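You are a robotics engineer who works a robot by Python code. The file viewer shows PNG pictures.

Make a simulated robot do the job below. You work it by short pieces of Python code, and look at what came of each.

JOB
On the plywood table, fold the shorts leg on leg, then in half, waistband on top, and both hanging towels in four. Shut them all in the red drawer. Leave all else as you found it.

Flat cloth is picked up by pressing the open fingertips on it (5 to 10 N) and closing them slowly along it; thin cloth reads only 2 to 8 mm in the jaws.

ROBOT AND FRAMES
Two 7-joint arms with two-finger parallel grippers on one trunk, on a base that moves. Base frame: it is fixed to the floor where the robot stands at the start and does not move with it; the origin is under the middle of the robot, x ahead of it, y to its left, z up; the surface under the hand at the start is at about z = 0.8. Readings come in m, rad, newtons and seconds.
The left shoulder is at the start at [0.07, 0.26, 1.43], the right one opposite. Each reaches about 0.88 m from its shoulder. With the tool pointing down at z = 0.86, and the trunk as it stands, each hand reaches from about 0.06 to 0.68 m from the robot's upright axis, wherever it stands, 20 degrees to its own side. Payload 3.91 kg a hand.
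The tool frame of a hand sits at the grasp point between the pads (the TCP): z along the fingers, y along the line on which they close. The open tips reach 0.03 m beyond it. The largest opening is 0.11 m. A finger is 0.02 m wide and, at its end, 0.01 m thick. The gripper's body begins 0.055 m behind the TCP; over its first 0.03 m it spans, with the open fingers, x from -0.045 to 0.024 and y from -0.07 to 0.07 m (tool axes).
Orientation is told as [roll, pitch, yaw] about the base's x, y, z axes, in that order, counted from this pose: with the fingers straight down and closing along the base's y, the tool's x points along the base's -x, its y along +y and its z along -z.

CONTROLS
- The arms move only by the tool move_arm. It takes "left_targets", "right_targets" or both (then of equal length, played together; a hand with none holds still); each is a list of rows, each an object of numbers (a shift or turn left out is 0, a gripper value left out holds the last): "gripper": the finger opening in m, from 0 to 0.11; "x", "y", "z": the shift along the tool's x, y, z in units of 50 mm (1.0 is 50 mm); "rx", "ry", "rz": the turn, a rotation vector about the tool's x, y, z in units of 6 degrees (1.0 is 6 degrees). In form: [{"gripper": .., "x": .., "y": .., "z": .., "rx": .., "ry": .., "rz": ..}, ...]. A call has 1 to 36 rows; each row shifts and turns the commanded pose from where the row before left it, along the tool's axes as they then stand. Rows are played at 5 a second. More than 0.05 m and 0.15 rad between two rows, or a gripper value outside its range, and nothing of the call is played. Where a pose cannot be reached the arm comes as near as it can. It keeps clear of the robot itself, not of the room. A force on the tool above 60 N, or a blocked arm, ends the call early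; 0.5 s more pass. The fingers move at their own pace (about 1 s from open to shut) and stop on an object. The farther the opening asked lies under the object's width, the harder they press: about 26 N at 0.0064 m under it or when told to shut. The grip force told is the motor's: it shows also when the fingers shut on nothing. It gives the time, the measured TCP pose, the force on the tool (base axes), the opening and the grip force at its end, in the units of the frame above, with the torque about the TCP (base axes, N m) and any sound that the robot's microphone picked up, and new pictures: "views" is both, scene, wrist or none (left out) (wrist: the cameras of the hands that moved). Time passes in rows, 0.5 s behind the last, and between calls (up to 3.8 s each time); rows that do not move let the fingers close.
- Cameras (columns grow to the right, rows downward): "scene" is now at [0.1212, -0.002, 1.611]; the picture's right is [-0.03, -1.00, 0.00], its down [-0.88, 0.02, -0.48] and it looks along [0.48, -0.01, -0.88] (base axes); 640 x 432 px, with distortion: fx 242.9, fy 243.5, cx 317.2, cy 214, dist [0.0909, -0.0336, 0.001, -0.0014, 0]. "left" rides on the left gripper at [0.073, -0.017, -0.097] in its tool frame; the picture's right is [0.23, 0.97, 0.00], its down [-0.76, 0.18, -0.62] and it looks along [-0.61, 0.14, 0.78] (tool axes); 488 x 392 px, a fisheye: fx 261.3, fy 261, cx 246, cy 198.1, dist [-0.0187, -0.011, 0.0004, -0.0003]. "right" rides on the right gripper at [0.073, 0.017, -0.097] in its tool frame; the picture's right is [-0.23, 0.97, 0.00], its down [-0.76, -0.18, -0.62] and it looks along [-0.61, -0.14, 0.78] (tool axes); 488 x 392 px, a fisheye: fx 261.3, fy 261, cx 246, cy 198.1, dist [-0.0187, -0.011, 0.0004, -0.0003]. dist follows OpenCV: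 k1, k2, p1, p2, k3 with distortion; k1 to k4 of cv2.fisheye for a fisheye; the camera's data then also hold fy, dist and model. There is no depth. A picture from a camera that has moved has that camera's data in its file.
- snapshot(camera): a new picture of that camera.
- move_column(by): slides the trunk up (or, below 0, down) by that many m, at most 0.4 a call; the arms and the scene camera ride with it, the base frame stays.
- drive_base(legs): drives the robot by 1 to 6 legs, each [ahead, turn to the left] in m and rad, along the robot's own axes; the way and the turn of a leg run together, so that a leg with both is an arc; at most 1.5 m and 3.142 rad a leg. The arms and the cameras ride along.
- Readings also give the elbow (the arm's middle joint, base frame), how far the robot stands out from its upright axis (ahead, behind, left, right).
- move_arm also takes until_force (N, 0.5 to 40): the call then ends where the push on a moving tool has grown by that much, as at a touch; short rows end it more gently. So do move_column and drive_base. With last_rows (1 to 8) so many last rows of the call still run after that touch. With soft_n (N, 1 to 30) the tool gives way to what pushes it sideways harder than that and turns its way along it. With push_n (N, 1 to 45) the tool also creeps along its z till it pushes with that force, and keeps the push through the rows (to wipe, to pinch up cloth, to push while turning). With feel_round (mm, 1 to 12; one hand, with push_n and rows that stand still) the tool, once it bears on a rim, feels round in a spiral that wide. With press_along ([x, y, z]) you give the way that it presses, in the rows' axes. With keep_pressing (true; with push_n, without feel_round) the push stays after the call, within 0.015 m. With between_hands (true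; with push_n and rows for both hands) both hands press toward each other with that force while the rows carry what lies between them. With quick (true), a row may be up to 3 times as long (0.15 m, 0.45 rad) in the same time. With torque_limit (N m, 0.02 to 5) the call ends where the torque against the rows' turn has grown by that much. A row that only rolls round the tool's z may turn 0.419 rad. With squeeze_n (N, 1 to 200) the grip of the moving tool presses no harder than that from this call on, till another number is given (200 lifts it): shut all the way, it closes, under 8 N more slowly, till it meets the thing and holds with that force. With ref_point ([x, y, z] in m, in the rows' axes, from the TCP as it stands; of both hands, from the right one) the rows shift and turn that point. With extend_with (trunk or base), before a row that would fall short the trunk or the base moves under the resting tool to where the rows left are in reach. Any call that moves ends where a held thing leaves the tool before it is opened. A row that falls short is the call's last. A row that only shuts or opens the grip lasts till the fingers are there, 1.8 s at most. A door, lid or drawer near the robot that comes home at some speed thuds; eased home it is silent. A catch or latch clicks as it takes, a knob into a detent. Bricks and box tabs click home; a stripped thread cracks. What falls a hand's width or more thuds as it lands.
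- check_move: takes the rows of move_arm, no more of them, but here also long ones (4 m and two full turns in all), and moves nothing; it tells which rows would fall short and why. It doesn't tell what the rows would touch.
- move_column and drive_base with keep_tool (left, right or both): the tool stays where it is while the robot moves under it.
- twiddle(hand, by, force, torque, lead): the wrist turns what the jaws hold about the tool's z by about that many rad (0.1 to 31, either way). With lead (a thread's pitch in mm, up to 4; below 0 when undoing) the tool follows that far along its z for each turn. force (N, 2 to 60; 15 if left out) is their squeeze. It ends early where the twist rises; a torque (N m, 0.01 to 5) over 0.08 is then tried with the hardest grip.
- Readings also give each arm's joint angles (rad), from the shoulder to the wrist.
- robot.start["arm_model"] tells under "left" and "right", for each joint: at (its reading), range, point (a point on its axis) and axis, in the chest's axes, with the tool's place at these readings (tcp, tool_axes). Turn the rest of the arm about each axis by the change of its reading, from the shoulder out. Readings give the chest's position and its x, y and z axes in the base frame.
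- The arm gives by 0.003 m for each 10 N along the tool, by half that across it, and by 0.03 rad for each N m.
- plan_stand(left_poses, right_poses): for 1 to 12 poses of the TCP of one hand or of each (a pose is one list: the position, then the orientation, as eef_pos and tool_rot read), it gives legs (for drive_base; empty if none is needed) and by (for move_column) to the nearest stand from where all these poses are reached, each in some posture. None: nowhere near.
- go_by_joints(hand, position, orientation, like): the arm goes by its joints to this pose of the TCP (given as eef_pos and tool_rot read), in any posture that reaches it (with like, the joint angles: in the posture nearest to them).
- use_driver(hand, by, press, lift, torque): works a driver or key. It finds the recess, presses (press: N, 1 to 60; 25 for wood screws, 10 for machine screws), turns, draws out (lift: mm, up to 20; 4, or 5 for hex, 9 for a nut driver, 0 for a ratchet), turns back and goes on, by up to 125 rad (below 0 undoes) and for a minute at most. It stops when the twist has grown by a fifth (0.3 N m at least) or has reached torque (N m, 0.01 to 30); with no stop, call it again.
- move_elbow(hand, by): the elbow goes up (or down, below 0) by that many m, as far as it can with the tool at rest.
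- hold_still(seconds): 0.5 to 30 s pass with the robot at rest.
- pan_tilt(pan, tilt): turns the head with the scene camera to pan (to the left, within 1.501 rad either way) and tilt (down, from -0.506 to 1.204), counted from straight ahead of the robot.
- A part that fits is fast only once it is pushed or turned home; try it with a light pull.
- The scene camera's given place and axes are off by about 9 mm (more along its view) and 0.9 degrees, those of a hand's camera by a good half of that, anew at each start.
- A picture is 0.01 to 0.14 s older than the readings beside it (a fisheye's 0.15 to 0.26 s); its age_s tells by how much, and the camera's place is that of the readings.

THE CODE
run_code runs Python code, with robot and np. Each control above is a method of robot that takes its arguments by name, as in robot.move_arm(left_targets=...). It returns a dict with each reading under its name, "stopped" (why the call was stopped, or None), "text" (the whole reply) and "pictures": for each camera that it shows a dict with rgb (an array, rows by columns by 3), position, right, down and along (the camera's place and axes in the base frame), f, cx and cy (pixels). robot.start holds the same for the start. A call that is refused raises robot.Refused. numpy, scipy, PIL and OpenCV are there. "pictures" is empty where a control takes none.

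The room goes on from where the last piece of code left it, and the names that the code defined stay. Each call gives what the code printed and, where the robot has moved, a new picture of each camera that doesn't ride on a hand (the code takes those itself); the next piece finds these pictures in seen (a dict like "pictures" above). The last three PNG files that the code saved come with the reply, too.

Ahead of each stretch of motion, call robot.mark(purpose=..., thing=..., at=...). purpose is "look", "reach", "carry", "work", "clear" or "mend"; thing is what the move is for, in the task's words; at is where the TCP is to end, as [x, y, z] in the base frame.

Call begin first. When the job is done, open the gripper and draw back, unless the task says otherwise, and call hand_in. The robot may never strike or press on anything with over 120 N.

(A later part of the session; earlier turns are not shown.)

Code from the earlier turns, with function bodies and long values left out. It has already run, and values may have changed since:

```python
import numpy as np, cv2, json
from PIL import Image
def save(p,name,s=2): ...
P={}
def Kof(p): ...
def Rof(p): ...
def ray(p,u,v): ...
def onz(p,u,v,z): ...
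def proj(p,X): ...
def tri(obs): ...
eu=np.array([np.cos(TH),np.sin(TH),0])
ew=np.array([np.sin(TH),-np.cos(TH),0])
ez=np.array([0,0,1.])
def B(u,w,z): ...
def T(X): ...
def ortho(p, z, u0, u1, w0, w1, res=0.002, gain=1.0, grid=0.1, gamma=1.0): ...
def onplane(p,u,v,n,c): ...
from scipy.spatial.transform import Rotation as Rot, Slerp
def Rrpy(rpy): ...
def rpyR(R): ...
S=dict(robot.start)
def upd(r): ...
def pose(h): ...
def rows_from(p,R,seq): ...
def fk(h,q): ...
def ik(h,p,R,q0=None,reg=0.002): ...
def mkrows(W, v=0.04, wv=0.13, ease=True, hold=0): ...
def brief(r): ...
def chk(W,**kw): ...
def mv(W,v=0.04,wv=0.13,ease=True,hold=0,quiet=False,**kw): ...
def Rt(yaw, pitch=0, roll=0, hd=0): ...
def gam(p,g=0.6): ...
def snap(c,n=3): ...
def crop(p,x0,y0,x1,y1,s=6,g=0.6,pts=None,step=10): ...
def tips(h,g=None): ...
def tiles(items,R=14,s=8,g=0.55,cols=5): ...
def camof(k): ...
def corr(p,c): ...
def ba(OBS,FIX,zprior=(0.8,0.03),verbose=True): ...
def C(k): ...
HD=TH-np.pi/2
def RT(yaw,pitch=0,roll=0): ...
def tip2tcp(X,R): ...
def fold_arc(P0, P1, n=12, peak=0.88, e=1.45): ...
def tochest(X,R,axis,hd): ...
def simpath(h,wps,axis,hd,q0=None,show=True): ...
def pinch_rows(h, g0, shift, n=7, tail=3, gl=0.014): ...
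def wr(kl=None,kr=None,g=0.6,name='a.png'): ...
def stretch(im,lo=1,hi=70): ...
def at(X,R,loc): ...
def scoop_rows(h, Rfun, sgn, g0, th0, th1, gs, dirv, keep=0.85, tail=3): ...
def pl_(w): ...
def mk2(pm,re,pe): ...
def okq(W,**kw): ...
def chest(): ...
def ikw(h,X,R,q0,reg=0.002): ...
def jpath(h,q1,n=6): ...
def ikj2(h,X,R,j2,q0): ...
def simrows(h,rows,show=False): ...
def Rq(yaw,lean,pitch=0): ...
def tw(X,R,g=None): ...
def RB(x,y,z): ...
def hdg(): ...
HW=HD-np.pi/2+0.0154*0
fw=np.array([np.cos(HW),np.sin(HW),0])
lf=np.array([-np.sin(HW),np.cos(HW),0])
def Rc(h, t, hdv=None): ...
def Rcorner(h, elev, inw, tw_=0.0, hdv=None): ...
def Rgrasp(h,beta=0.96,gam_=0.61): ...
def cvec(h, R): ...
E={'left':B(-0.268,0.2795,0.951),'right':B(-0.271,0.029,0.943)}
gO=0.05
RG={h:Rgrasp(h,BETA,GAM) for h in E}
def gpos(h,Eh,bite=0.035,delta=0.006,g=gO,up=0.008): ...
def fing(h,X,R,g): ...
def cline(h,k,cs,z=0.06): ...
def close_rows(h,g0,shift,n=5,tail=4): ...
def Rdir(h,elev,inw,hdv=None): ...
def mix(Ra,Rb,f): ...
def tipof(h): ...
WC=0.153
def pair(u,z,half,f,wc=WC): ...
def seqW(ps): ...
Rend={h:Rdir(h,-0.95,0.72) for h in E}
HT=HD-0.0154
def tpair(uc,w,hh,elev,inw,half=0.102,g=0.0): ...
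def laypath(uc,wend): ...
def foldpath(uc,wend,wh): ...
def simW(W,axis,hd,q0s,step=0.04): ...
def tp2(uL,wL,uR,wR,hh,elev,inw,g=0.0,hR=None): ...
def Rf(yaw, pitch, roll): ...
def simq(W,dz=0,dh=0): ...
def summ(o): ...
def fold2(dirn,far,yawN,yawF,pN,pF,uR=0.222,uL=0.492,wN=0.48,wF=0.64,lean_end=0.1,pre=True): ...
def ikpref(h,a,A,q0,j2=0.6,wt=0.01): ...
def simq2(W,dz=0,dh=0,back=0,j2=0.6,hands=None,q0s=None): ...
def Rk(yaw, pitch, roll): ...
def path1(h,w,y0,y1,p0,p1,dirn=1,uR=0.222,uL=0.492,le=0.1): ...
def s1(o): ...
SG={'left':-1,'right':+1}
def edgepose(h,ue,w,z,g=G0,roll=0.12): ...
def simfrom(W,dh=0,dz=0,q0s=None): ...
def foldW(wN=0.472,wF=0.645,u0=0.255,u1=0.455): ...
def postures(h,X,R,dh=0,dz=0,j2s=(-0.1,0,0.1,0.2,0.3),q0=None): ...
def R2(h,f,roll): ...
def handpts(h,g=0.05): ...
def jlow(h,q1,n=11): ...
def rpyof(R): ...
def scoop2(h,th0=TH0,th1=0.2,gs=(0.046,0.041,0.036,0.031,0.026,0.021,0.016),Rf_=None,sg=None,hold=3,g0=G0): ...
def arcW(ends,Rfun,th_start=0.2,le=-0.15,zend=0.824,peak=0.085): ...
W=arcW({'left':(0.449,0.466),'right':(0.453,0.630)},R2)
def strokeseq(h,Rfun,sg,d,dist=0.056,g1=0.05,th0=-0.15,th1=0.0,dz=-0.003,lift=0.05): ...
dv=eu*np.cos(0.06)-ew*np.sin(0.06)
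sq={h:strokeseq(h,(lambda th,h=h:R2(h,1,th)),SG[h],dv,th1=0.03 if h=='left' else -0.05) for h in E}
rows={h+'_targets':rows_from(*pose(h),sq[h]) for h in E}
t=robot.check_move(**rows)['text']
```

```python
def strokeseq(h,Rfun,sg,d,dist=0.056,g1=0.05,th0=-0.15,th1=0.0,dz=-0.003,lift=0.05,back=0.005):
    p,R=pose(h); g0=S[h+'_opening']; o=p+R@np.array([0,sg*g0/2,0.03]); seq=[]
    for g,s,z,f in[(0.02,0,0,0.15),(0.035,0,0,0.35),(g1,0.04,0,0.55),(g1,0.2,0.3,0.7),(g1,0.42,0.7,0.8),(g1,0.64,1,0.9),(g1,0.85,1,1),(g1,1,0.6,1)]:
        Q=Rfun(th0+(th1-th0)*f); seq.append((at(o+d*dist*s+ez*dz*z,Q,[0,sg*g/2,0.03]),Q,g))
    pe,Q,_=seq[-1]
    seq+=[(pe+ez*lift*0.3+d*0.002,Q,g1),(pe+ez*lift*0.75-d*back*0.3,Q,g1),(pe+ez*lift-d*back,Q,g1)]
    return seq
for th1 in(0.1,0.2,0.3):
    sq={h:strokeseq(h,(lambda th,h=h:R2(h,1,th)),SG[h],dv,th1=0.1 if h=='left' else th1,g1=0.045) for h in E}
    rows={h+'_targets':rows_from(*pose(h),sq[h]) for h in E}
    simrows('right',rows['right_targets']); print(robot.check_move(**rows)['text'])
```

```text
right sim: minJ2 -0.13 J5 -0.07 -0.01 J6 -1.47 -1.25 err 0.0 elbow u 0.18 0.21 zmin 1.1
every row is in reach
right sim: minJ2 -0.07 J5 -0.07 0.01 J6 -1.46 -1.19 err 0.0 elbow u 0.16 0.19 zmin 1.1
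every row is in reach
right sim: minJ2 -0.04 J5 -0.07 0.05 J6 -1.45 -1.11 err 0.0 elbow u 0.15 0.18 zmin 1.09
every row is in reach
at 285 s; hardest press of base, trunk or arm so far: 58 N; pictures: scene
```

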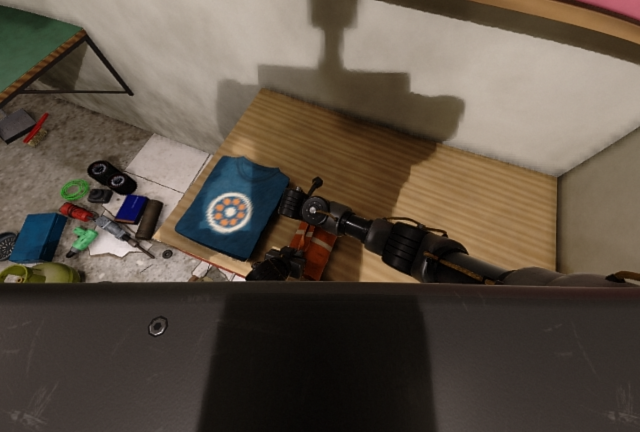

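```python
sq={h:strokeseq(h,(lambda th,h=h:R2(h,1,th)),SG[h],dv,th1=0.12 if h=='left' else 0.2,g1=0.045) for h in E}
rows={h+'_targets':rows_from(*pose(h),sq[h]) for h in E}
t=robot.check_move(**rows)['text']; print(t)
if t.startswith('every'):
    robot.mark(purpose='work',thing='orange towel',at=[float(x) for x in sq['left'][-1][0]])
    r=upd(robot.move_arm(**rows)); brief(r)
    wr('l42','r44')
    P['s41']=snap('scene')
    Image.fromarray(ortho(C('s41'),0.81,0.15,0.65,0.35,0.75,0.0006,gamma=0.6)).save('b.png')
```

```text
every row is in reach
stopped: None
left T [0.5153 0.4436 0.8964] rpy [0.145, -0.63, -1.0] F [0.3, 0.7, 2.8] open 0.0455 grip 0.1 elbowT [0.6784 0.1377 1.071 ] q [0.127, 0.419, -1.449, 1.957, 1.182, -1.087, -0.061]
right T [0.5163 0.6144 0.898 ] rpy [-0.215, 0.438, 2.058] F [0.3, 0.9, -0.5] open 0.0455 grip 0.0 elbowT [0.1744 0.5044 1.1   ] q [0.503, -0.03, -1.18, 1.318, -0.009, -1.356, -1.517]
base [0.3271, 0.005, -0.595] chest [0.2765 0.1778 1.4253] t 288.1
  + left joints allow a turn about the tool's z of : [3.316, -3.665]
  + right joints allow a turn about the tool's z of : [1.222, -3.665]
  + hardest press of base, trunk or arm so far : 58 N
  + stops so far : 2
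at 288 s; hardest press of base, trunk or arm so far: 58 N; pictures: scene, a.png, b.png
```

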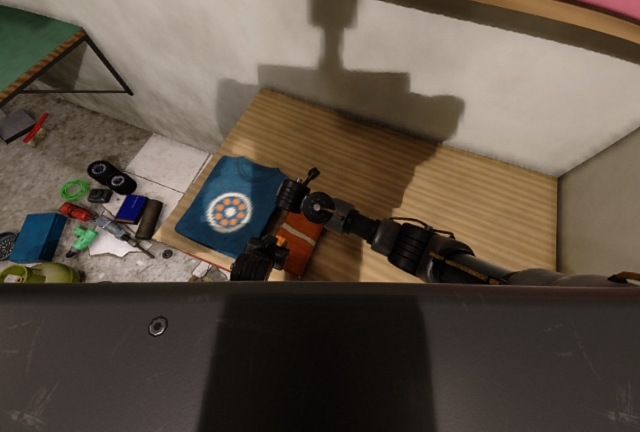

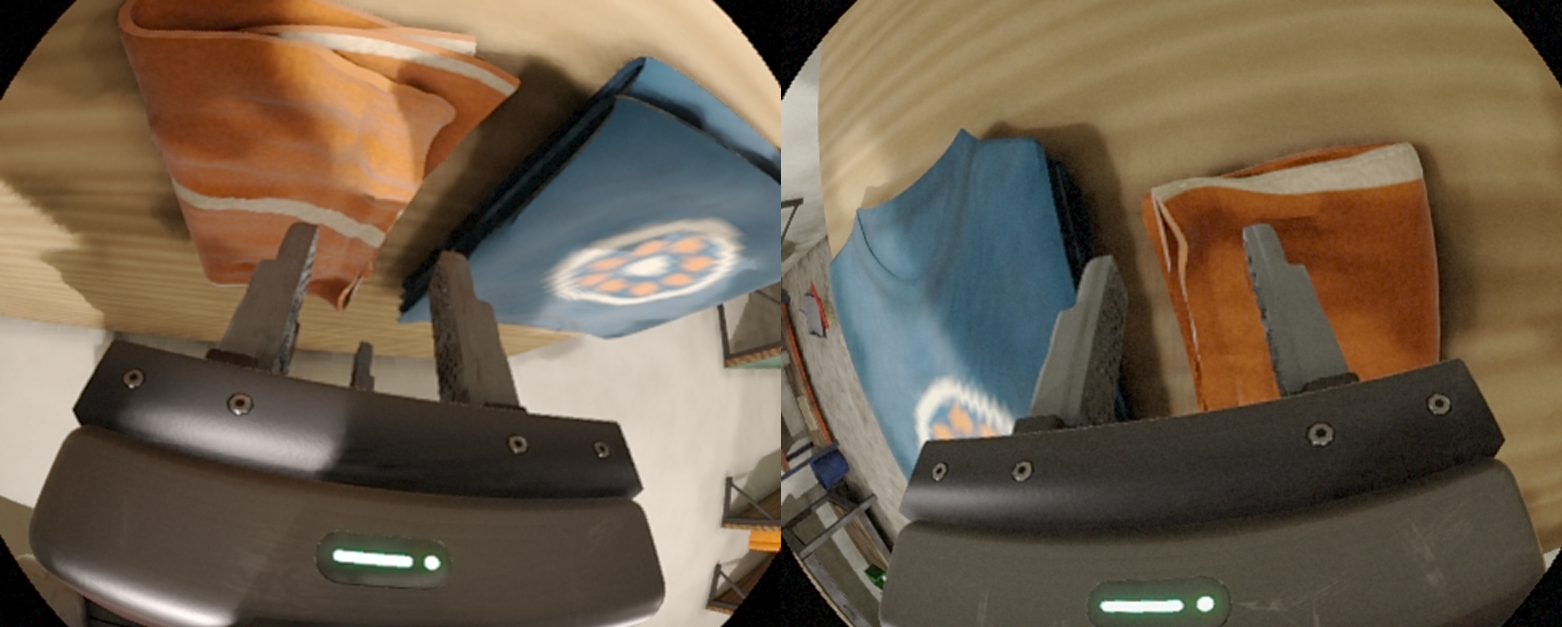

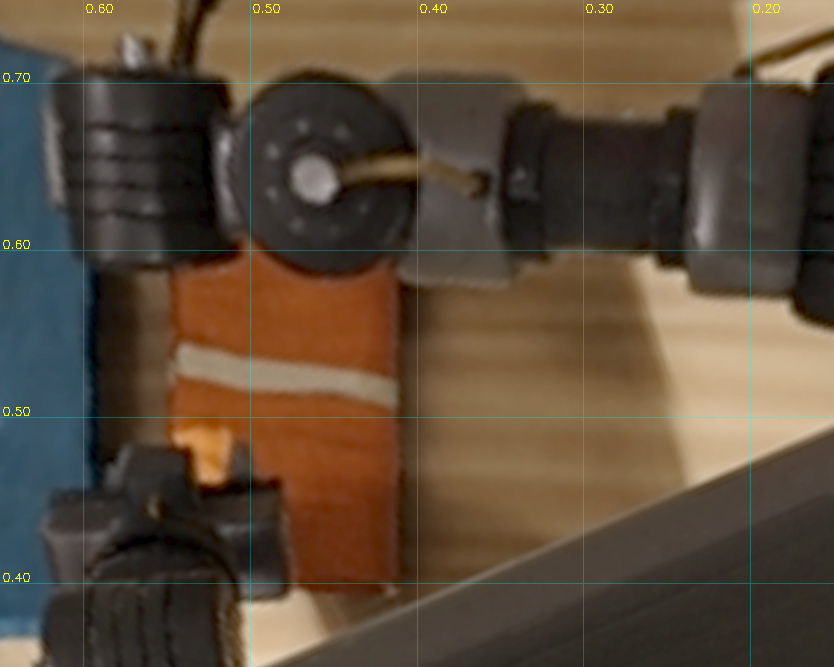

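```python
P['l42']=snap('left',4); P['r44']=snap('right',4)
Image.fromarray(np.hstack([crop(P['l42'],60,0,340,220,s=3,g=0.6),crop(P['r44'],180,60,460,280,s=3,g=0.6)])).save('c.png')
Image.fromarray(np.hstack([ortho(C(k),0.812,0.36,0.64,0.36,0.72,0.0005,gamma=0.6,grid=0.05) for k in('l42','r44')])).save('b.png')
```

```text
at 288 s; hardest press of base, trunk or arm so far: 58 N; pictures: c.png, b.png
```

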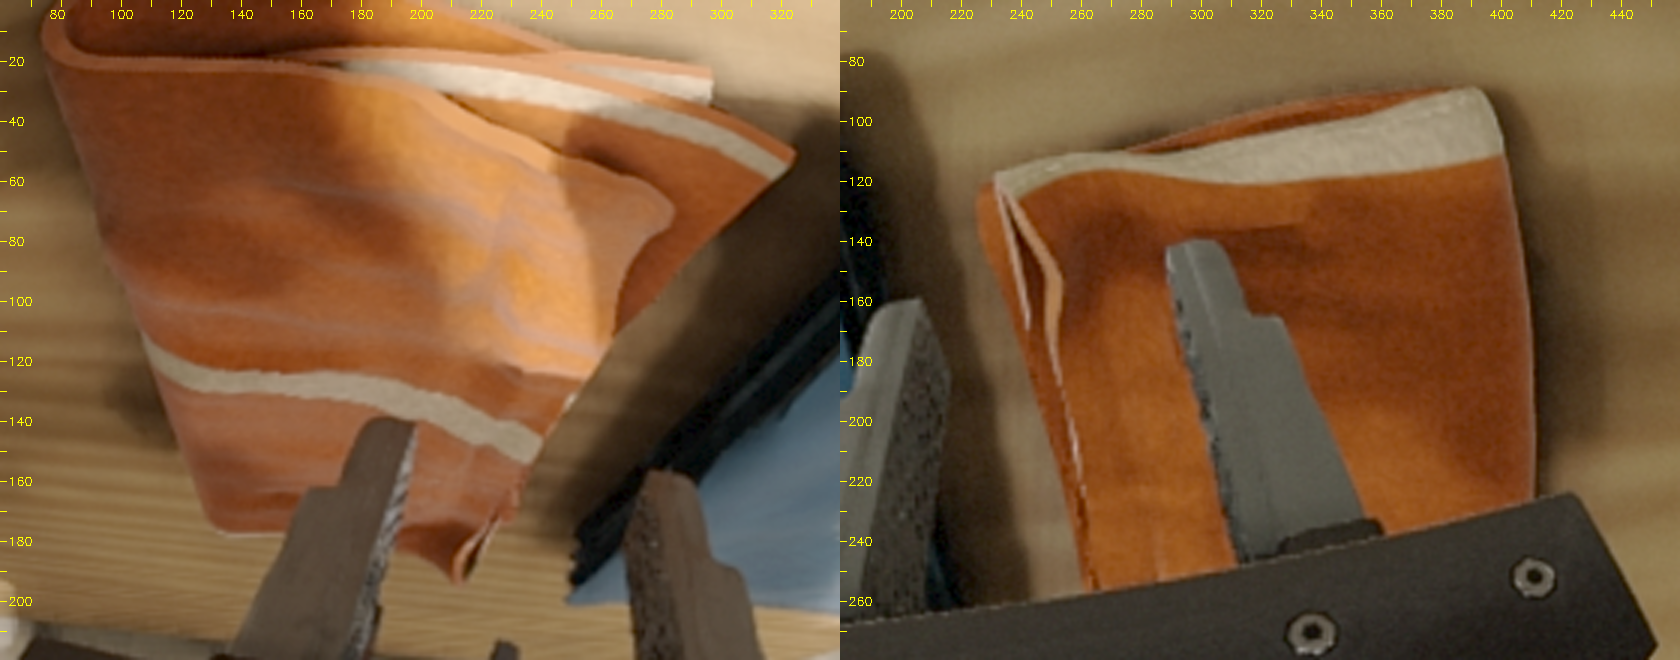

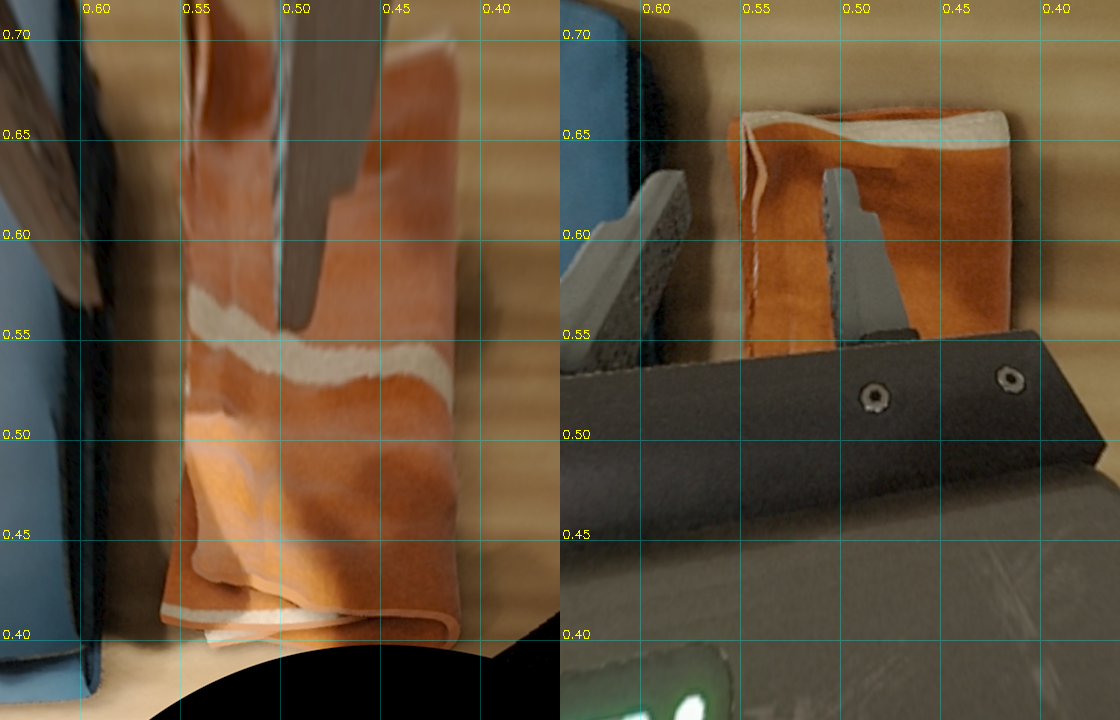

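```python
for k in ['s24','s25','s26','s27','s28','s29','s30','s31','s32','s33']:
    p=P[k]; a=np.array(p['along']); print(k,T(p['position']).round(3),round(float(np.arctan2(a[1],a[0])),3),round(float(np.arcsin(-a[2])),2))
for k in P:
    if k[0] in 'lr' and k[1:].isdigit() and 23<=int(k[1:])<=35: print(k,T(P[k]['position']).round(3),end=' | ')
print(); print(HW,HT,HD,WC,gO,T(fw),T(lf)); print({h:T(RG[h][:,2]).round(2) for h in E},{h:T(Rend[h][:,2]).round(2) for h in E}); print(E)
ims=[]
for k in ['s25','s26','s27','s28','s29','s30','s31','s32','s33']:
    im=gam(P[k],0.7)['rgb'][0:330,60:580].copy(); cv2.putText(im,k,(5,20),0,0.7,(255,255,0),2); ims.append(im)
Image.fromarray(np.vstack([np.hstack(ims[i:i+3]) for i in range(0,9,3)])).save('a.png')
```

```text
s24 [0.306 0.108 1.453] 0.581 1.15
s25 [0.306 0.108 1.454] 0.581 1.15
s26 [0.306 0.108 1.454] 0.581 1.15
s27 [0.155 0.155 1.602] -2.52 1.15
s28 [0.154 0.155 1.602] -2.519 1.15
s29 [0.154 0.155 1.602] -2.519 1.15
s30 [0.154 0.155 1.602] -2.519 1.15
s31 [0.154 0.155 1.602] -2.519 1.15
s32 [0.155 0.155 1.602] -2.519 1.15
s33 [0.154 0.155 1.602] -2.52 1.15
r23 [0.527 0.097 0.782] | r24 [0.532 0.175 0.956] | r25 [ 0.013 -0.163  0.975] | r26 [-0.178 -0.116  0.975] | l23 [-0.212  0.38   1.002] | r27 [-0.214 -0.068  0.994] | l24 [-0.212  0.38   1.002] | r28 [-0.213 -0.068  0.994] | l25 [-0.167  0.421  0.987] | r29 [-0.168 -0.109  0.98 ] | l26 [-0.197  0.374  1.009] | r30 [-0.199 -0.067  1.015] | l27 [-0.221  0.39   1.004] | r31 [-0.223 -0.078  1.011] | l28 [-0.063  0.393  1.036] | r32 [-0.062 -0.088  1.036] | l29 [0.156 0.393 0.979] | r33 [ 0.157 -0.087  0.977] | l30 [0.457 0.346 0.979] | r34 [0.04  0.11  0.977] | l31 [0.513 0.302 0.979] | r35 [0.034 0.278 0.977] | l34 [0.513 0.302 0.979] | l35 [0.614 0.799 0.99 ] | 
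-2.5656340004316642 -1.0102376736367678 -0.9948376736367678 0.153 0.05 [-1.  0.  0.] [0. 1. 0.]
{'left': array([-0.57, -0.77,  0.28]), 'right': array([-0.57,  0.77,  0.28])} {'left': array([-0.44, -0.66, -0.61]), 'right': array([-0.44,  0.66, -0.61])}
{'left': array([-0.0725, -0.3804,  0.951 ]), 'right': array([-0.2115, -0.1719,  0.943 ])}
at 288 s; hardest press of base, trunk or arm so far: 58 N; pictures: a.png
```

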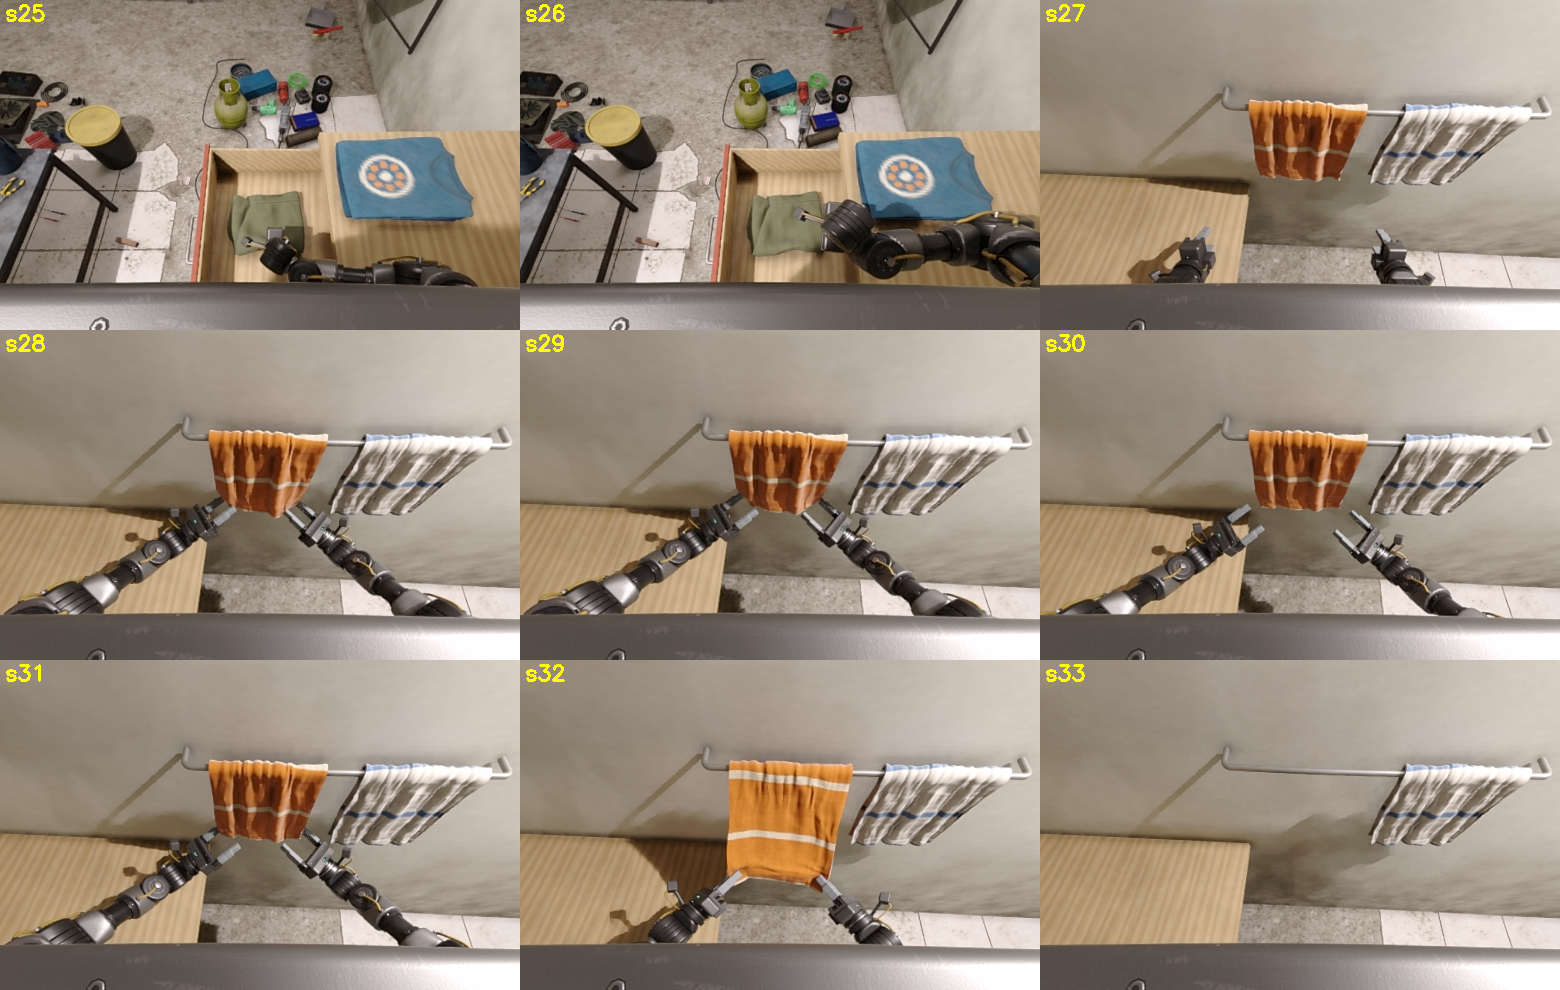

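```python
rowsI=[]
for kl,kr in[('l25','r29'),('l26','r30'),('l27','r31')]:
    ims=[]
    for k in(kl,kr):
        im=gam(P[k],0.6)['rgb'][20:290,60:430].copy(); im=cv2.resize(im,None,fx=1.8,fy=1.8,interpolation=cv2.INTER_CUBIC); cv2.putText(im,k,(5,20),0,0.7,(255,255,0),2); ims.append(im)
    rowsI.append(np.hstack(ims))
Image.fromarray(np.vstack(rowsI)).save('a.png')
def toolfromcam(k):
    h=camof(k); p=P[k]; s=-1 if h=='left' else 1
    Rc=np.array([p['right'],p['down'],p['along']]).T
    Rct=np.array([[-s*0.23,0.97,0],[-0.76,-s*0.18,-0.62],[-0.61,-s*0.14,0.78]]).T
    R=Rot.from_matrix(Rc@np.linalg.inv(Rct)).as_matrix(); return np.array(p['position'])-R@[0.073,s*0.017,-0.097],R
for k in['l25','l26','l27','r29','r30','r31']:
    p,R=toolfromcam(k); print(k,T(p).round(3),'tip',T(p+0.03*R[:,2]).round(3),T(R[:,2]).round(2))
print({h:T(E[h]) for h in E})
```

```text
l25 [-0.208  0.312  0.949] tip [-0.225  0.289  0.958] [-0.57 -0.77  0.28]
l26 [-0.239  0.265  0.971] tip [-0.256  0.242  0.98 ] [-0.57 -0.77  0.28]
l27 [-0.263  0.281  0.966] tip [-0.28   0.258  0.975] [-0.57 -0.77  0.28]
r29 [-0.21   0.     0.942] tip [-0.227  0.023  0.95 ] [-0.57  0.77  0.28]
r30 [-0.241  0.041  0.977] tip [-0.258  0.064  0.986] [-0.57  0.77  0.28]
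r31 [-0.265  0.031  0.973] tip [-0.282  0.054  0.982] [-0.57  0.77  0.28]
{'left': array([-0.268 ,  0.2795,  0.951 ]), 'right': array([-0.271,  0.029,  0.943])}
at 288 s; hardest press of base, trunk or arm so far: 58 N; pictures: a.png
```

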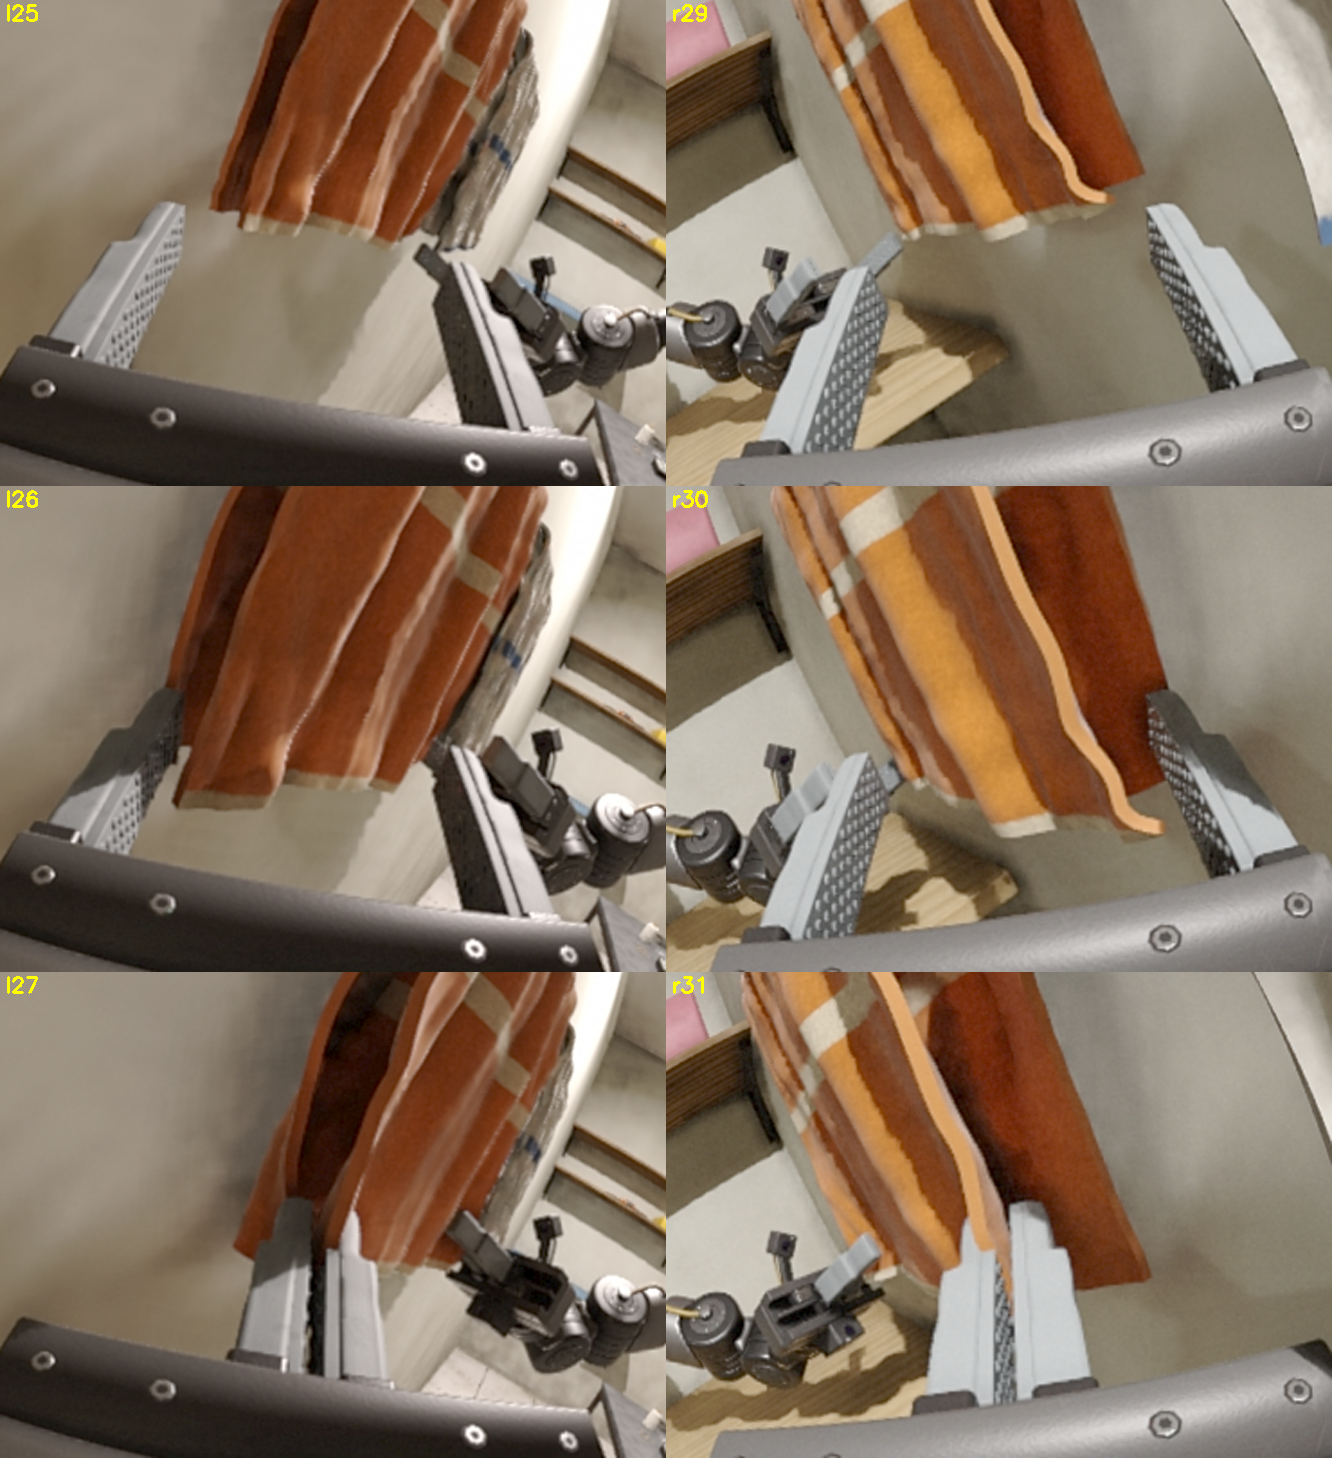

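```python
HANDS=('left','right')
Ew={'left':B(-0.263,-0.064,0.941),'right':B(-0.27,-0.30,0.948)}
axW=B(0.27,-0.185,1.426)
def pregr(h,Eh,g=0.09): return (gpos(h,Eh,g=g)-0.065*RG[h][:,2],RG[h],g)
Hn=Rot.from_euler('z',hdg()).as_matrix(); Hw=Rot.from_euler('z',HW).as_matrix(); cN=chest()[0]
def Rready(h,el,inw):
    # camera up, fingers ahead by elevation el, turned inward
    s=1 if h=='left' else -1
    z=np.array([np.cos(el)*np.cos(inw),-s*np.cos(el)*np.sin(inw),np.sin(el)]); x=ez-z*z[2]; x/=np.linalg.norm(x)
    return np.array([x,np.cross(z,x),z]).T
def simgen(h,q,prev,wps,axis,hd):
    H=Rot.from_euler('z',hd).as_matrix(); qs=[];el=[];es=[]
    for X,Rw,*_ in wps:
        n=int(max(1,np.ceil(max(np.linalg.norm(X-prev[0])/0.03,Rot.from_matrix(prev[1].T@Rw).magnitude()/0.12))))
        for f in np.linspace(0,1,n+1)[1:]:
            a,A=tochest(prev[0]+(X-prev[0])*f,mix(prev[1],Rw,f),axis,hd); q,e=ik(h,a,A,q); qs.append(q); es.append(e); el.append(fk(h,q)[2][3])
        prev=(X,Rw)
    return np.array(qs),np.array(es),np.array(el)
for el_,inw,ah,lt,z in[(-0.6,0.3,0.40,0.2,0.96),(-0.4,0.4,0.42,0.18,0.98),(-0.3,0.5,0.42,0.17,0.98)]:
  for h in HANDS:
    s=1 if h=='left' else -1
    X=cN*[1,1,0]+Hn@[ah,s*lt,z]; R=Hn@Rready(h,el_,inw)
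    qs,es,el=simgen(h,np.array(S[h+'_joint angles']),pose(h),[(X,R)],cN,hdg())
    print(h,'ready',es.max().round(4),qs[-1].round(2),'minJ2',qs[:,1].min().round(2),'elb',el[-1].round(2),'rot',round(Rot.from_matrix(pose(h)[1].T@R).magnitude(),2))
    X2=axW*[1,1,0]+Hw@[ah,s*lt,z]; R2_=Hw@Rready(h,el_,inw)
    qs,es,el=simgen(h,qs[-1],(X2,R2_),[pregr(h,Ew[h])],axW,HW)
    print('    pre',es.max().round(4),qs[-1].round(2),'elb',el[-1].round(2))
```

```text
left ready 0.0 [ 0.49  0.78 -1.84  2.07  1.06 -0.78 -2.59] minJ2 0.39 elb [ 0.2   0.5  -0.26] rot 3.05
    pre 0.0 [ 0.38  0.43 -1.57  0.91  1.12  0.78 -1.71] elb [ 0.2   0.39 -0.33]
right ready 0.0002 [ 0.85  0.61 -2.45  2.04  1.47 -0.87 -2.49] minJ2 0.07 elb [ 0.3  -0.46 -0.23] rot 0.84
    pre 0.0001 [ 0.49  0.34 -1.98  0.7   1.47  0.49 -1.42] elb [ 0.23 -0.36 -0.33]
left ready 0.0 [ 0.45  0.77 -1.77  2.01  1.01 -0.53 -2.61] minJ2 0.32 elb [ 0.19  0.5  -0.27] rot 3.1
    pre 0.0 [ 0.36  0.44 -1.51  0.95  1.04  0.81 -1.78] elb [ 0.2   0.39 -0.33]
right ready 0.0002 [ 0.84  0.61 -2.43  1.97  1.47 -0.65 -2.5 ] minJ2 0.09 elb [ 0.29 -0.46 -0.23] rot 1.02
    pre 0.0001 [ 0.49  0.34 -1.98  0.7   1.47  0.49 -1.42] elb [ 0.23 -0.36 -0.33]
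left ready 0.0037 [-0.19 -0.4   0.72  1.91 -1.23 -0.43  3.  ] minJ2 -0.4 elb [ 0.02  0.13 -0.35] rot 3.13
    pre 0.001 [ 0.22  0.14  0.18  0.65 -1.47  0.56  2.66] elb [ 0.18  0.32 -0.36]
right ready 0.0001 [ 0.85  0.58 -2.5   1.89  1.47 -0.51 -2.44] minJ2 0.08 elb [ 0.3  -0.45 -0.23] rot 1.15
    pre 0.0001 [ 0.49  0.34 -1.98  0.7   1.47  0.49 -1.42] elb [ 0.23 -0.36 -0.33]
at 288 s; hardest press of base, trunk or arm so far: 58 N; pictures: none, as the robot has not moved
```

```python
for el_,inw,ah,lt,z in[(-0.95,0.5,0.32,0.16,0.98),(-0.7,0.4,0.36,0.18,0.98),(-0.6,0.3,0.38,0.18,0.96)]:
  for h in HANDS:
    s=1 if h=='left' else -1
    X=cN*[1,1,0]+Hn@[ah,s*lt,z]; R=Rdir(h,el_,inw,hdg())
    qs,es,el=simgen(h,np.array(S[h+'_joint angles']),pose(h),[(X,R)],cN,hdg())
    print(h,'ready',es.max().round(4),qs[-1].round(2),'minJ2',qs[:,1].min().round(2),'elb',el[-1].round(2),'rot',round(Rot.from_matrix(pose(h)[1].T@R).magnitude(),2))
    X2=axW*[1,1,0]+Hw@[ah,s*lt,z]; R2_=Rdir(h,el_,inw,HW)
    qs,es,el=simgen(h,qs[-1],(X2,R2_),[pregr(h,Ew[h])],axW,HW)
    print('    pre',es.max().round(4),qs[-1].round(2),'elb',el[-1].round(2))
print('from known postures')
for h,q in(('left',[-0.705,0.681,-0.648,2.306,-0.096,-0.463,-0.864]),('right',[-0.955,0.267,-0.101,2.299,-0.609,-0.414,-0.935])):
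    q=np.array(q); p,R,J=fk(h,q); qs,es,el=simgen(h,q,(Hw@p+axW,Hw@R),[pregr(h,Ew[h])],axW,HW)
    print(h,p.round(2),J[3].round(2),'pre',es.max().round(4),qs[-1].round(2),'elb',el[-1].round(2))
```

```text
left ready 0.0 [ 0.51  0.92 -1.74  2.29  0.4  -0.83 -0.33] minJ2 0.46 elb [ 0.19  0.54 -0.22] rot 1.3
    pre 0.0 [ 0.39  0.42 -1.61  0.88  1.17  0.76 -1.67] elb [ 0.2   0.39 -0.33]
right ready 0.0001 [-0.36  0.14  0.13  2.29 -1.23 -0.84 -0.38] minJ2 -0.11 elb [-0.03 -0.32 -0.36] rot 1.2
    pre 0.0 [ 0.1   0.3  -0.34  1.08 -0.72  0.86 -3.  ] elb [ 0.14 -0.36 -0.36]
left ready 0.0 [ 0.4   0.87 -1.72  2.21  0.82 -0.73 -0.77] minJ2 0.44 elb [ 0.17  0.53 -0.25] rot 1.35
    pre 0.0 [ 0.41  0.4  -1.69  0.83  1.25  0.72 -1.6 ] elb [ 0.21  0.38 -0.33]
right ready 0.0 [-0.21  0.71 -0.78  2.22  0.21 -0.71 -0.86] minJ2 0.06 elb [ 0.03 -0.49 -0.3 ] rot 1.18
    pre 0.0 [ 0.23  0.47 -1.09  1.14  0.44  0.9  -2.21] elb [ 0.16 -0.41 -0.34]
left ready 0.0 [ 0.35  0.76 -1.71  2.09  1.02 -0.7  -0.94] minJ2 0.43 elb [ 0.17  0.5  -0.28] rot 1.36
    pre 0.0 [ 0.43  0.38 -1.76  0.78  1.33  0.67 -1.54] elb [ 0.21  0.37 -0.33]
right ready 0.0 [ 0.01  0.72 -1.18  2.1   0.69 -0.65 -1.02] minJ2 0.06 elb [ 0.08 -0.49 -0.3 ] rot 1.19
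    pre 0.0 [ 0.34  0.46 -1.41  1.03  0.88  0.82 -1.9 ] elb [ 0.19 -0.4  -0.33]
from known postures
left [ 0.15  0.12 -0.46] [-0.11  0.48 -0.25] pre 0.0 [ 0.15  0.45 -0.83  1.15  0.06  0.95 -2.47] elb [ 0.14  0.4  -0.34]
right [ 0.14 -0.12 -0.46] [-0.21 -0.36 -0.24] pre 0.0 [ 0.1   0.35 -0.5   1.13 -0.47  0.9  -2.83] elb [ 0.13 -0.38 -0.36]
at 288 s; hardest press of base, trunk or arm so far: 58 N; pictures: none, as the robot has not moved
```

```python
h='right'; s=-1
for el_,inw,ah,lt,z in[(-0.85,0.45,0.34,0.17,0.97),(-0.8,0.3,0.36,0.2,0.96),(-0.7,0.15,0.38,0.24,0.96),(-0.8,0.45,0.38,0.17,0.94),(-0.7,0.3,0.42,0.2,0.93),(-0.6,0.1,0.42,0.22,0.94),(-0.5,0.0,0.42,0.22,0.94)]:
    X=cN*[1,1,0]+Hn@[ah,s*lt,z]; R=Rdir(h,el_,inw,hdg())
    qs,es,el=simgen(h,np.array(S[h+'_joint angles']),pose(h),[(X,R)],cN,hdg())
    print((el_,inw,ah,lt,z),es.max().round(4),qs[-1].round(2),'minJ2',qs[:,1].min().round(2),'elb',el[-1].round(2))
    X2=axW*[1,1,0]+Hw@[ah,s*lt,z]; R2_=Rdir(h,el_,inw,HW)
    qs,es,el=simgen(h,qs[-1],(X2,R2_),[pregr(h,Ew[h])],axW,HW)
    print('    pre',es.max().round(4),qs[-1].round(2),'elb',el[-1].round(2))
```

```text
(-0.85, 0.45, 0.34, 0.17, 0.97) 0.0 [-0.36  0.49 -0.32  2.23 -0.44 -0.79 -0.65] minJ2 0.05 elb [-0.02 -0.43 -0.33]
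    pre 0.0 [ 0.13  0.42 -0.73  1.17 -0.1   0.92 -2.58] elb [ 0.14 -0.4  -0.35]
(-0.8, 0.3, 0.36, 0.2, 0.96) 0.0 [-0.19  0.72 -0.78  2.2   0.21 -0.84 -0.81] minJ2 0.06 elb [ 0.04 -0.49 -0.3 ]
    pre 0.0 [ 0.24  0.47 -1.11  1.13  0.48  0.9  -2.19] elb [ 0.17 -0.41 -0.34]
(-0.7, 0.15, 0.38, 0.24, 0.96) 0.0 [ 0.1   0.83 -1.3   2.15  0.83 -0.83 -0.98] minJ2 0.06 elb [ 0.11 -0.52 -0.27]
    pre 0.0 [ 0.38  0.45 -1.53  0.98  1.02  0.78 -1.79] elb [ 0.2  -0.4  -0.33]
(-0.8, 0.45, 0.38, 0.17, 0.94) 0.0 [-0.27  0.48 -0.4   2.06 -0.32 -0.68 -0.74] minJ2 0.05 elb [ 0.01 -0.42 -0.34]
    pre 0.0 [ 0.16  0.44 -0.83  1.17  0.06  0.93 -2.47] elb [ 0.15 -0.4  -0.34]
(-0.7, 0.3, 0.42, 0.2, 0.93) 0.0 [-0.1   0.63 -0.74  1.98  0.16 -0.67 -0.83] minJ2 0.06 elb [ 0.06 -0.47 -0.32]
    pre 0.0 [ 0.25  0.48 -1.15  1.12  0.53  0.89 -2.15] elb [ 0.17 -0.41 -0.33]
(-0.6, 0.1, 0.42, 0.22, 0.94) 0.0 [ 0.19  0.7  -1.38  1.98  0.95 -0.77 -1.03] minJ2 0.06 elb [ 0.13 -0.48 -0.3 ]
    pre 0.0 [ 0.42  0.42 -1.66  0.91  1.17  0.71 -1.68] elb [ 0.21 -0.39 -0.33]
(-0.5, 0.0, 0.42, 0.22, 0.94) 0.0 [ 0.35  0.61 -1.72  1.89  1.4  -0.76 -1.15] minJ2 0.06 elb [ 0.18 -0.45 -0.31]
    pre 0.0 [ 0.49  0.34 -1.98  0.7   1.47  0.49 -1.42] elb [ 0.23 -0.36 -0.33]
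at 288 s; hardest press of base, trunk or arm so far: 58 N; pictures: none, as the robot has not moved
```

```python
W={'right':[(cN*[1,1,0]+Hn@[0.36,-0.16,0.96],Rdir('right',-0.86,0.49,hdg()),0.09)],'left':[(cN*[1,1,0]+Hn@[0.36,0.17,0.96],Rdir('left',-0.8,0.49,hdg()),0.09)]}
rows=mkrows(W)
for h in HANDS:
    qs,els=simrows(h,rows[h+'_targets']); print(qs[-1].round(2),els[-1].round(2))
if chk(W):
    robot.mark(purpose='clear',thing='orange towel',at=[float(x) for x in W['left'][0][0]])
    mv(W); print(S['stands out'])
    P['s42']=snap('scene')
    Image.fromarray(ortho(C('s42'),0.812,0.25,0.95,0.3,0.8,0.0007,gamma=0.6)).save('b.png')
```

```text
left sim: minJ2 0.44 J5 0.53 1.16 J6 -1.07 -0.68 err 0.0 elbow u 0.69 0.84 zmin 1.07
[ 0.48  0.89 -1.72  2.15  0.53 -0.68 -0.46] [0.84 0.14 1.19]
right sim: minJ2 0.01 J5 -0.69 0.02 J6 -1.36 -0.76 err 0.0 elbow u -0.08 0.16 zmin 1.05
[-0.33  0.33 -0.16  2.15 -0.69 -0.76 -0.64] [-0.08  0.31  1.08]
12 rows: every row is in reach
stopped: None
left T [0.5719 0.4432 0.9597] rpy [0.839, -0.337, -2.526] F [1.0, 0.1, 3.1] open 0.0897 grip 0.1 elbowT [0.8413 0.1421 1.191 ] q [0.478, 0.888, -1.73, 2.145, 0.552, -0.682, -0.485]
right T [0.2682 0.5702 0.9593] rpy [-0.777, -0.367, 1.312] F [0.0, 0.7, -0.5] open 0.0897 grip 0.1 elbowT [-0.052   0.2858  1.069 ] q [-0.349, 0.229, -0.044, 2.147, -0.812, -0.764, -0.681]
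base [0.327, 0.005, -0.595] chest [0.2764 0.1777 1.4258] t 291.0
  + left joints allow a turn about the tool's z of : [2.443, -3.491]
  + right joints allow a turn about the tool's z of : [3.665, -2.443]
  + hardest press of base, trunk or arm so far : 58 N
  + stops so far : 2
[0.42, 0.28, 0.6, 0.41]
at 291 s; hardest press of base, trunk or arm so far: 58 N; pictures: scene, b.png
```

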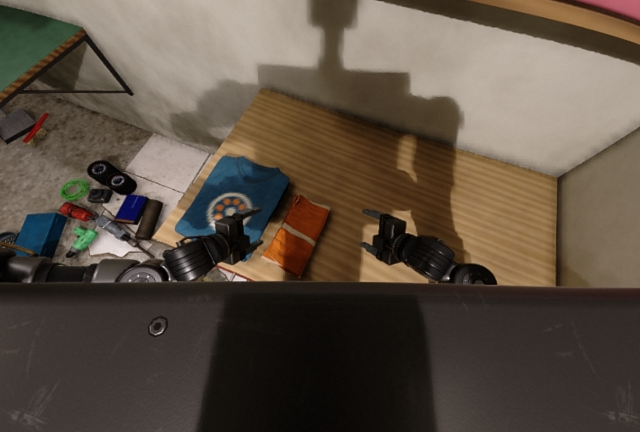

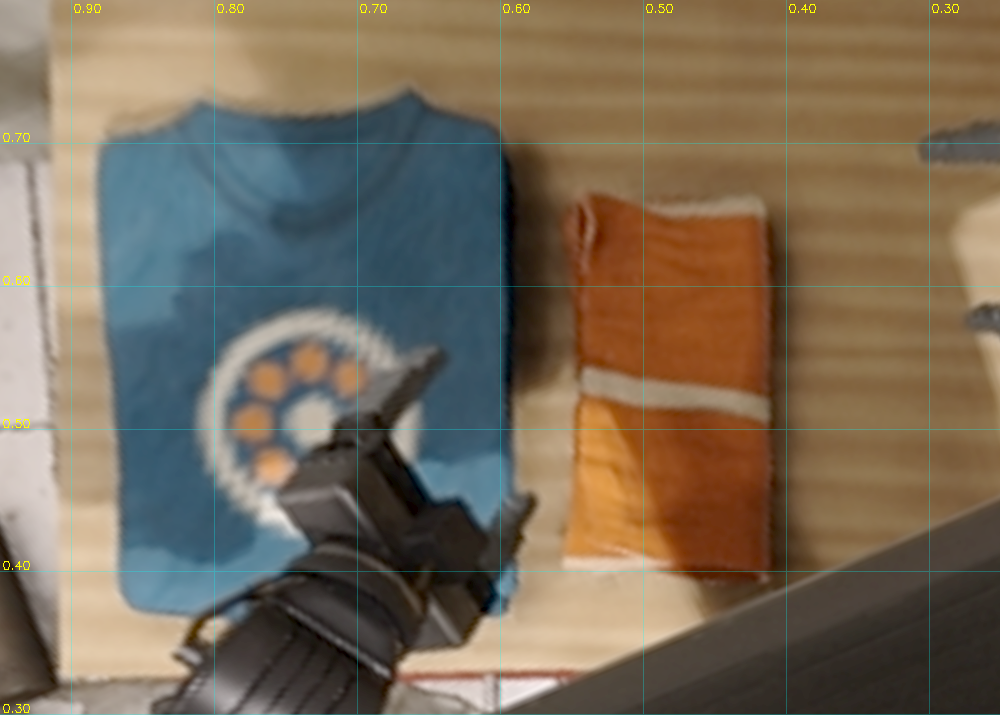

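```python
ims=[]
for k in['s25','s33','s1','s2','s3','r35']:
    try:
        im=ortho(C(k),0.0,-0.35,1.05,-0.9,0.4,0.003,gamma=0.7,grid=0.2)
        cv2.circle(im,(int((1.05-0.27)/0.003),int((0.4+0.185)/0.003)),int(0.28/0.003),(255,0,0),1); cv2.putText(im,k,(30,40),0,0.7,(255,0,0),2); ims.append(im)
    except Exception as e: print(k,e)
Image.fromarray(np.vstack([np.hstack(ims[:3]),np.hstack(ims[3:6])])).save('a.png')
def simdrive(legs,show=True):
    c=T(chest()[0])[:2].copy(); th=hdg()-HD; tr=[]
    for d,a in legs:
        for i in range(20):
            th+=a/40; c=c+d/20*np.array([np.sin(th),np.cos(th)]); th+=a/40; tr.append((*c,th))
    tr=np.array(tr); print('end',tr[-1].round(3),'u range',tr[:,0].min().round(3),tr[:,0].max().round(3)); return tr
tr=simdrive([[-0.372,-0.82],[0,-1.15]]); print(HW-HD)
```

```text
end [ 0.281 -0.184 -1.572] u range 0.241 0.281
-1.5707963267948966
at 291 s; hardest press of base, trunk or arm so far: 58 N; pictures: a.png
```

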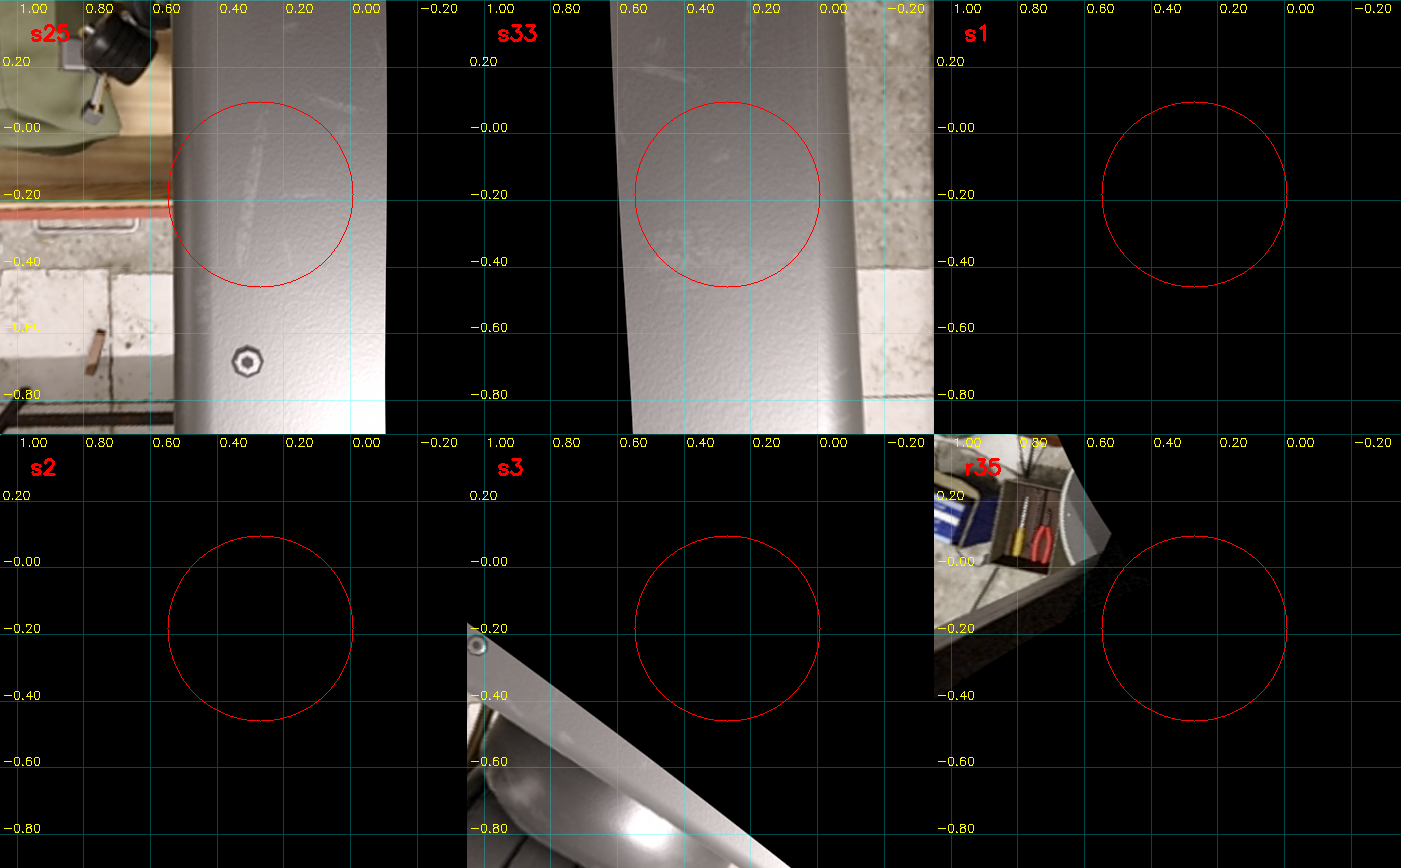

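```python
pts=np.array([B(u,w,0) for u in(0.1,0.3,0.5) for w in(-0.2,-0.4)])
good=[]
for k in P:
    try:
        c=C(k); d=pts-np.array(c['position']); d/=np.linalg.norm(d,axis=1)[:,None]
        fr=d@np.array(c['along']); uv=proj(c,pts); H_,W_=c['rgb'].shape[:2]
        ins=(fr>0.45)&(uv[:,0]>0)&(uv[:,0]<W_)&(uv[:,1]>0)&(uv[:,1]<(280 if k[0]=='s' else 235))
        if ins.sum()>=2: good.append((k,int(ins.sum())))
    except Exception as e: pass
print(good)
ims=[]
for k,n in sorted(good,key=lambda a:-a[1])[:8]:
    im=ortho(C(k),0.0,-0.35,0.85,-0.8,0.2,0.003,gamma=0.7,grid=0.2)
    cv2.circle(im,(int((0.85-0.27)/0.003),int((0.2+0.185)/0.003)),int(0.28/0.003),(255,0,0),1); cv2.putText(im,k,(30,40),0,0.7,(255,0,0),2); ims.append(im)
if ims:
    while len(ims)%4: ims.append(np.zeros_like(ims[0]))
    Image.fromarray(np.vstack([np.hstack(ims[i:i+4]) for i in range(0,len(ims),4)])).save('a.png')
```

```text
[('left', 2), ('r2', 4), ('r3', 3), ('l8', 4), ('l9', 4), ('l10', 4), ('l11', 6), ('l12', 6), ('l13', 6), ('l16', 4), ('l17', 4), ('l18', 5), ('l19', 4), ('r21', 3), ('l20', 4), ('l29', 5), ('l30', 2)]
at 291 s; hardest press of base, trunk or arm so far: 58 N; pictures: a.png
```

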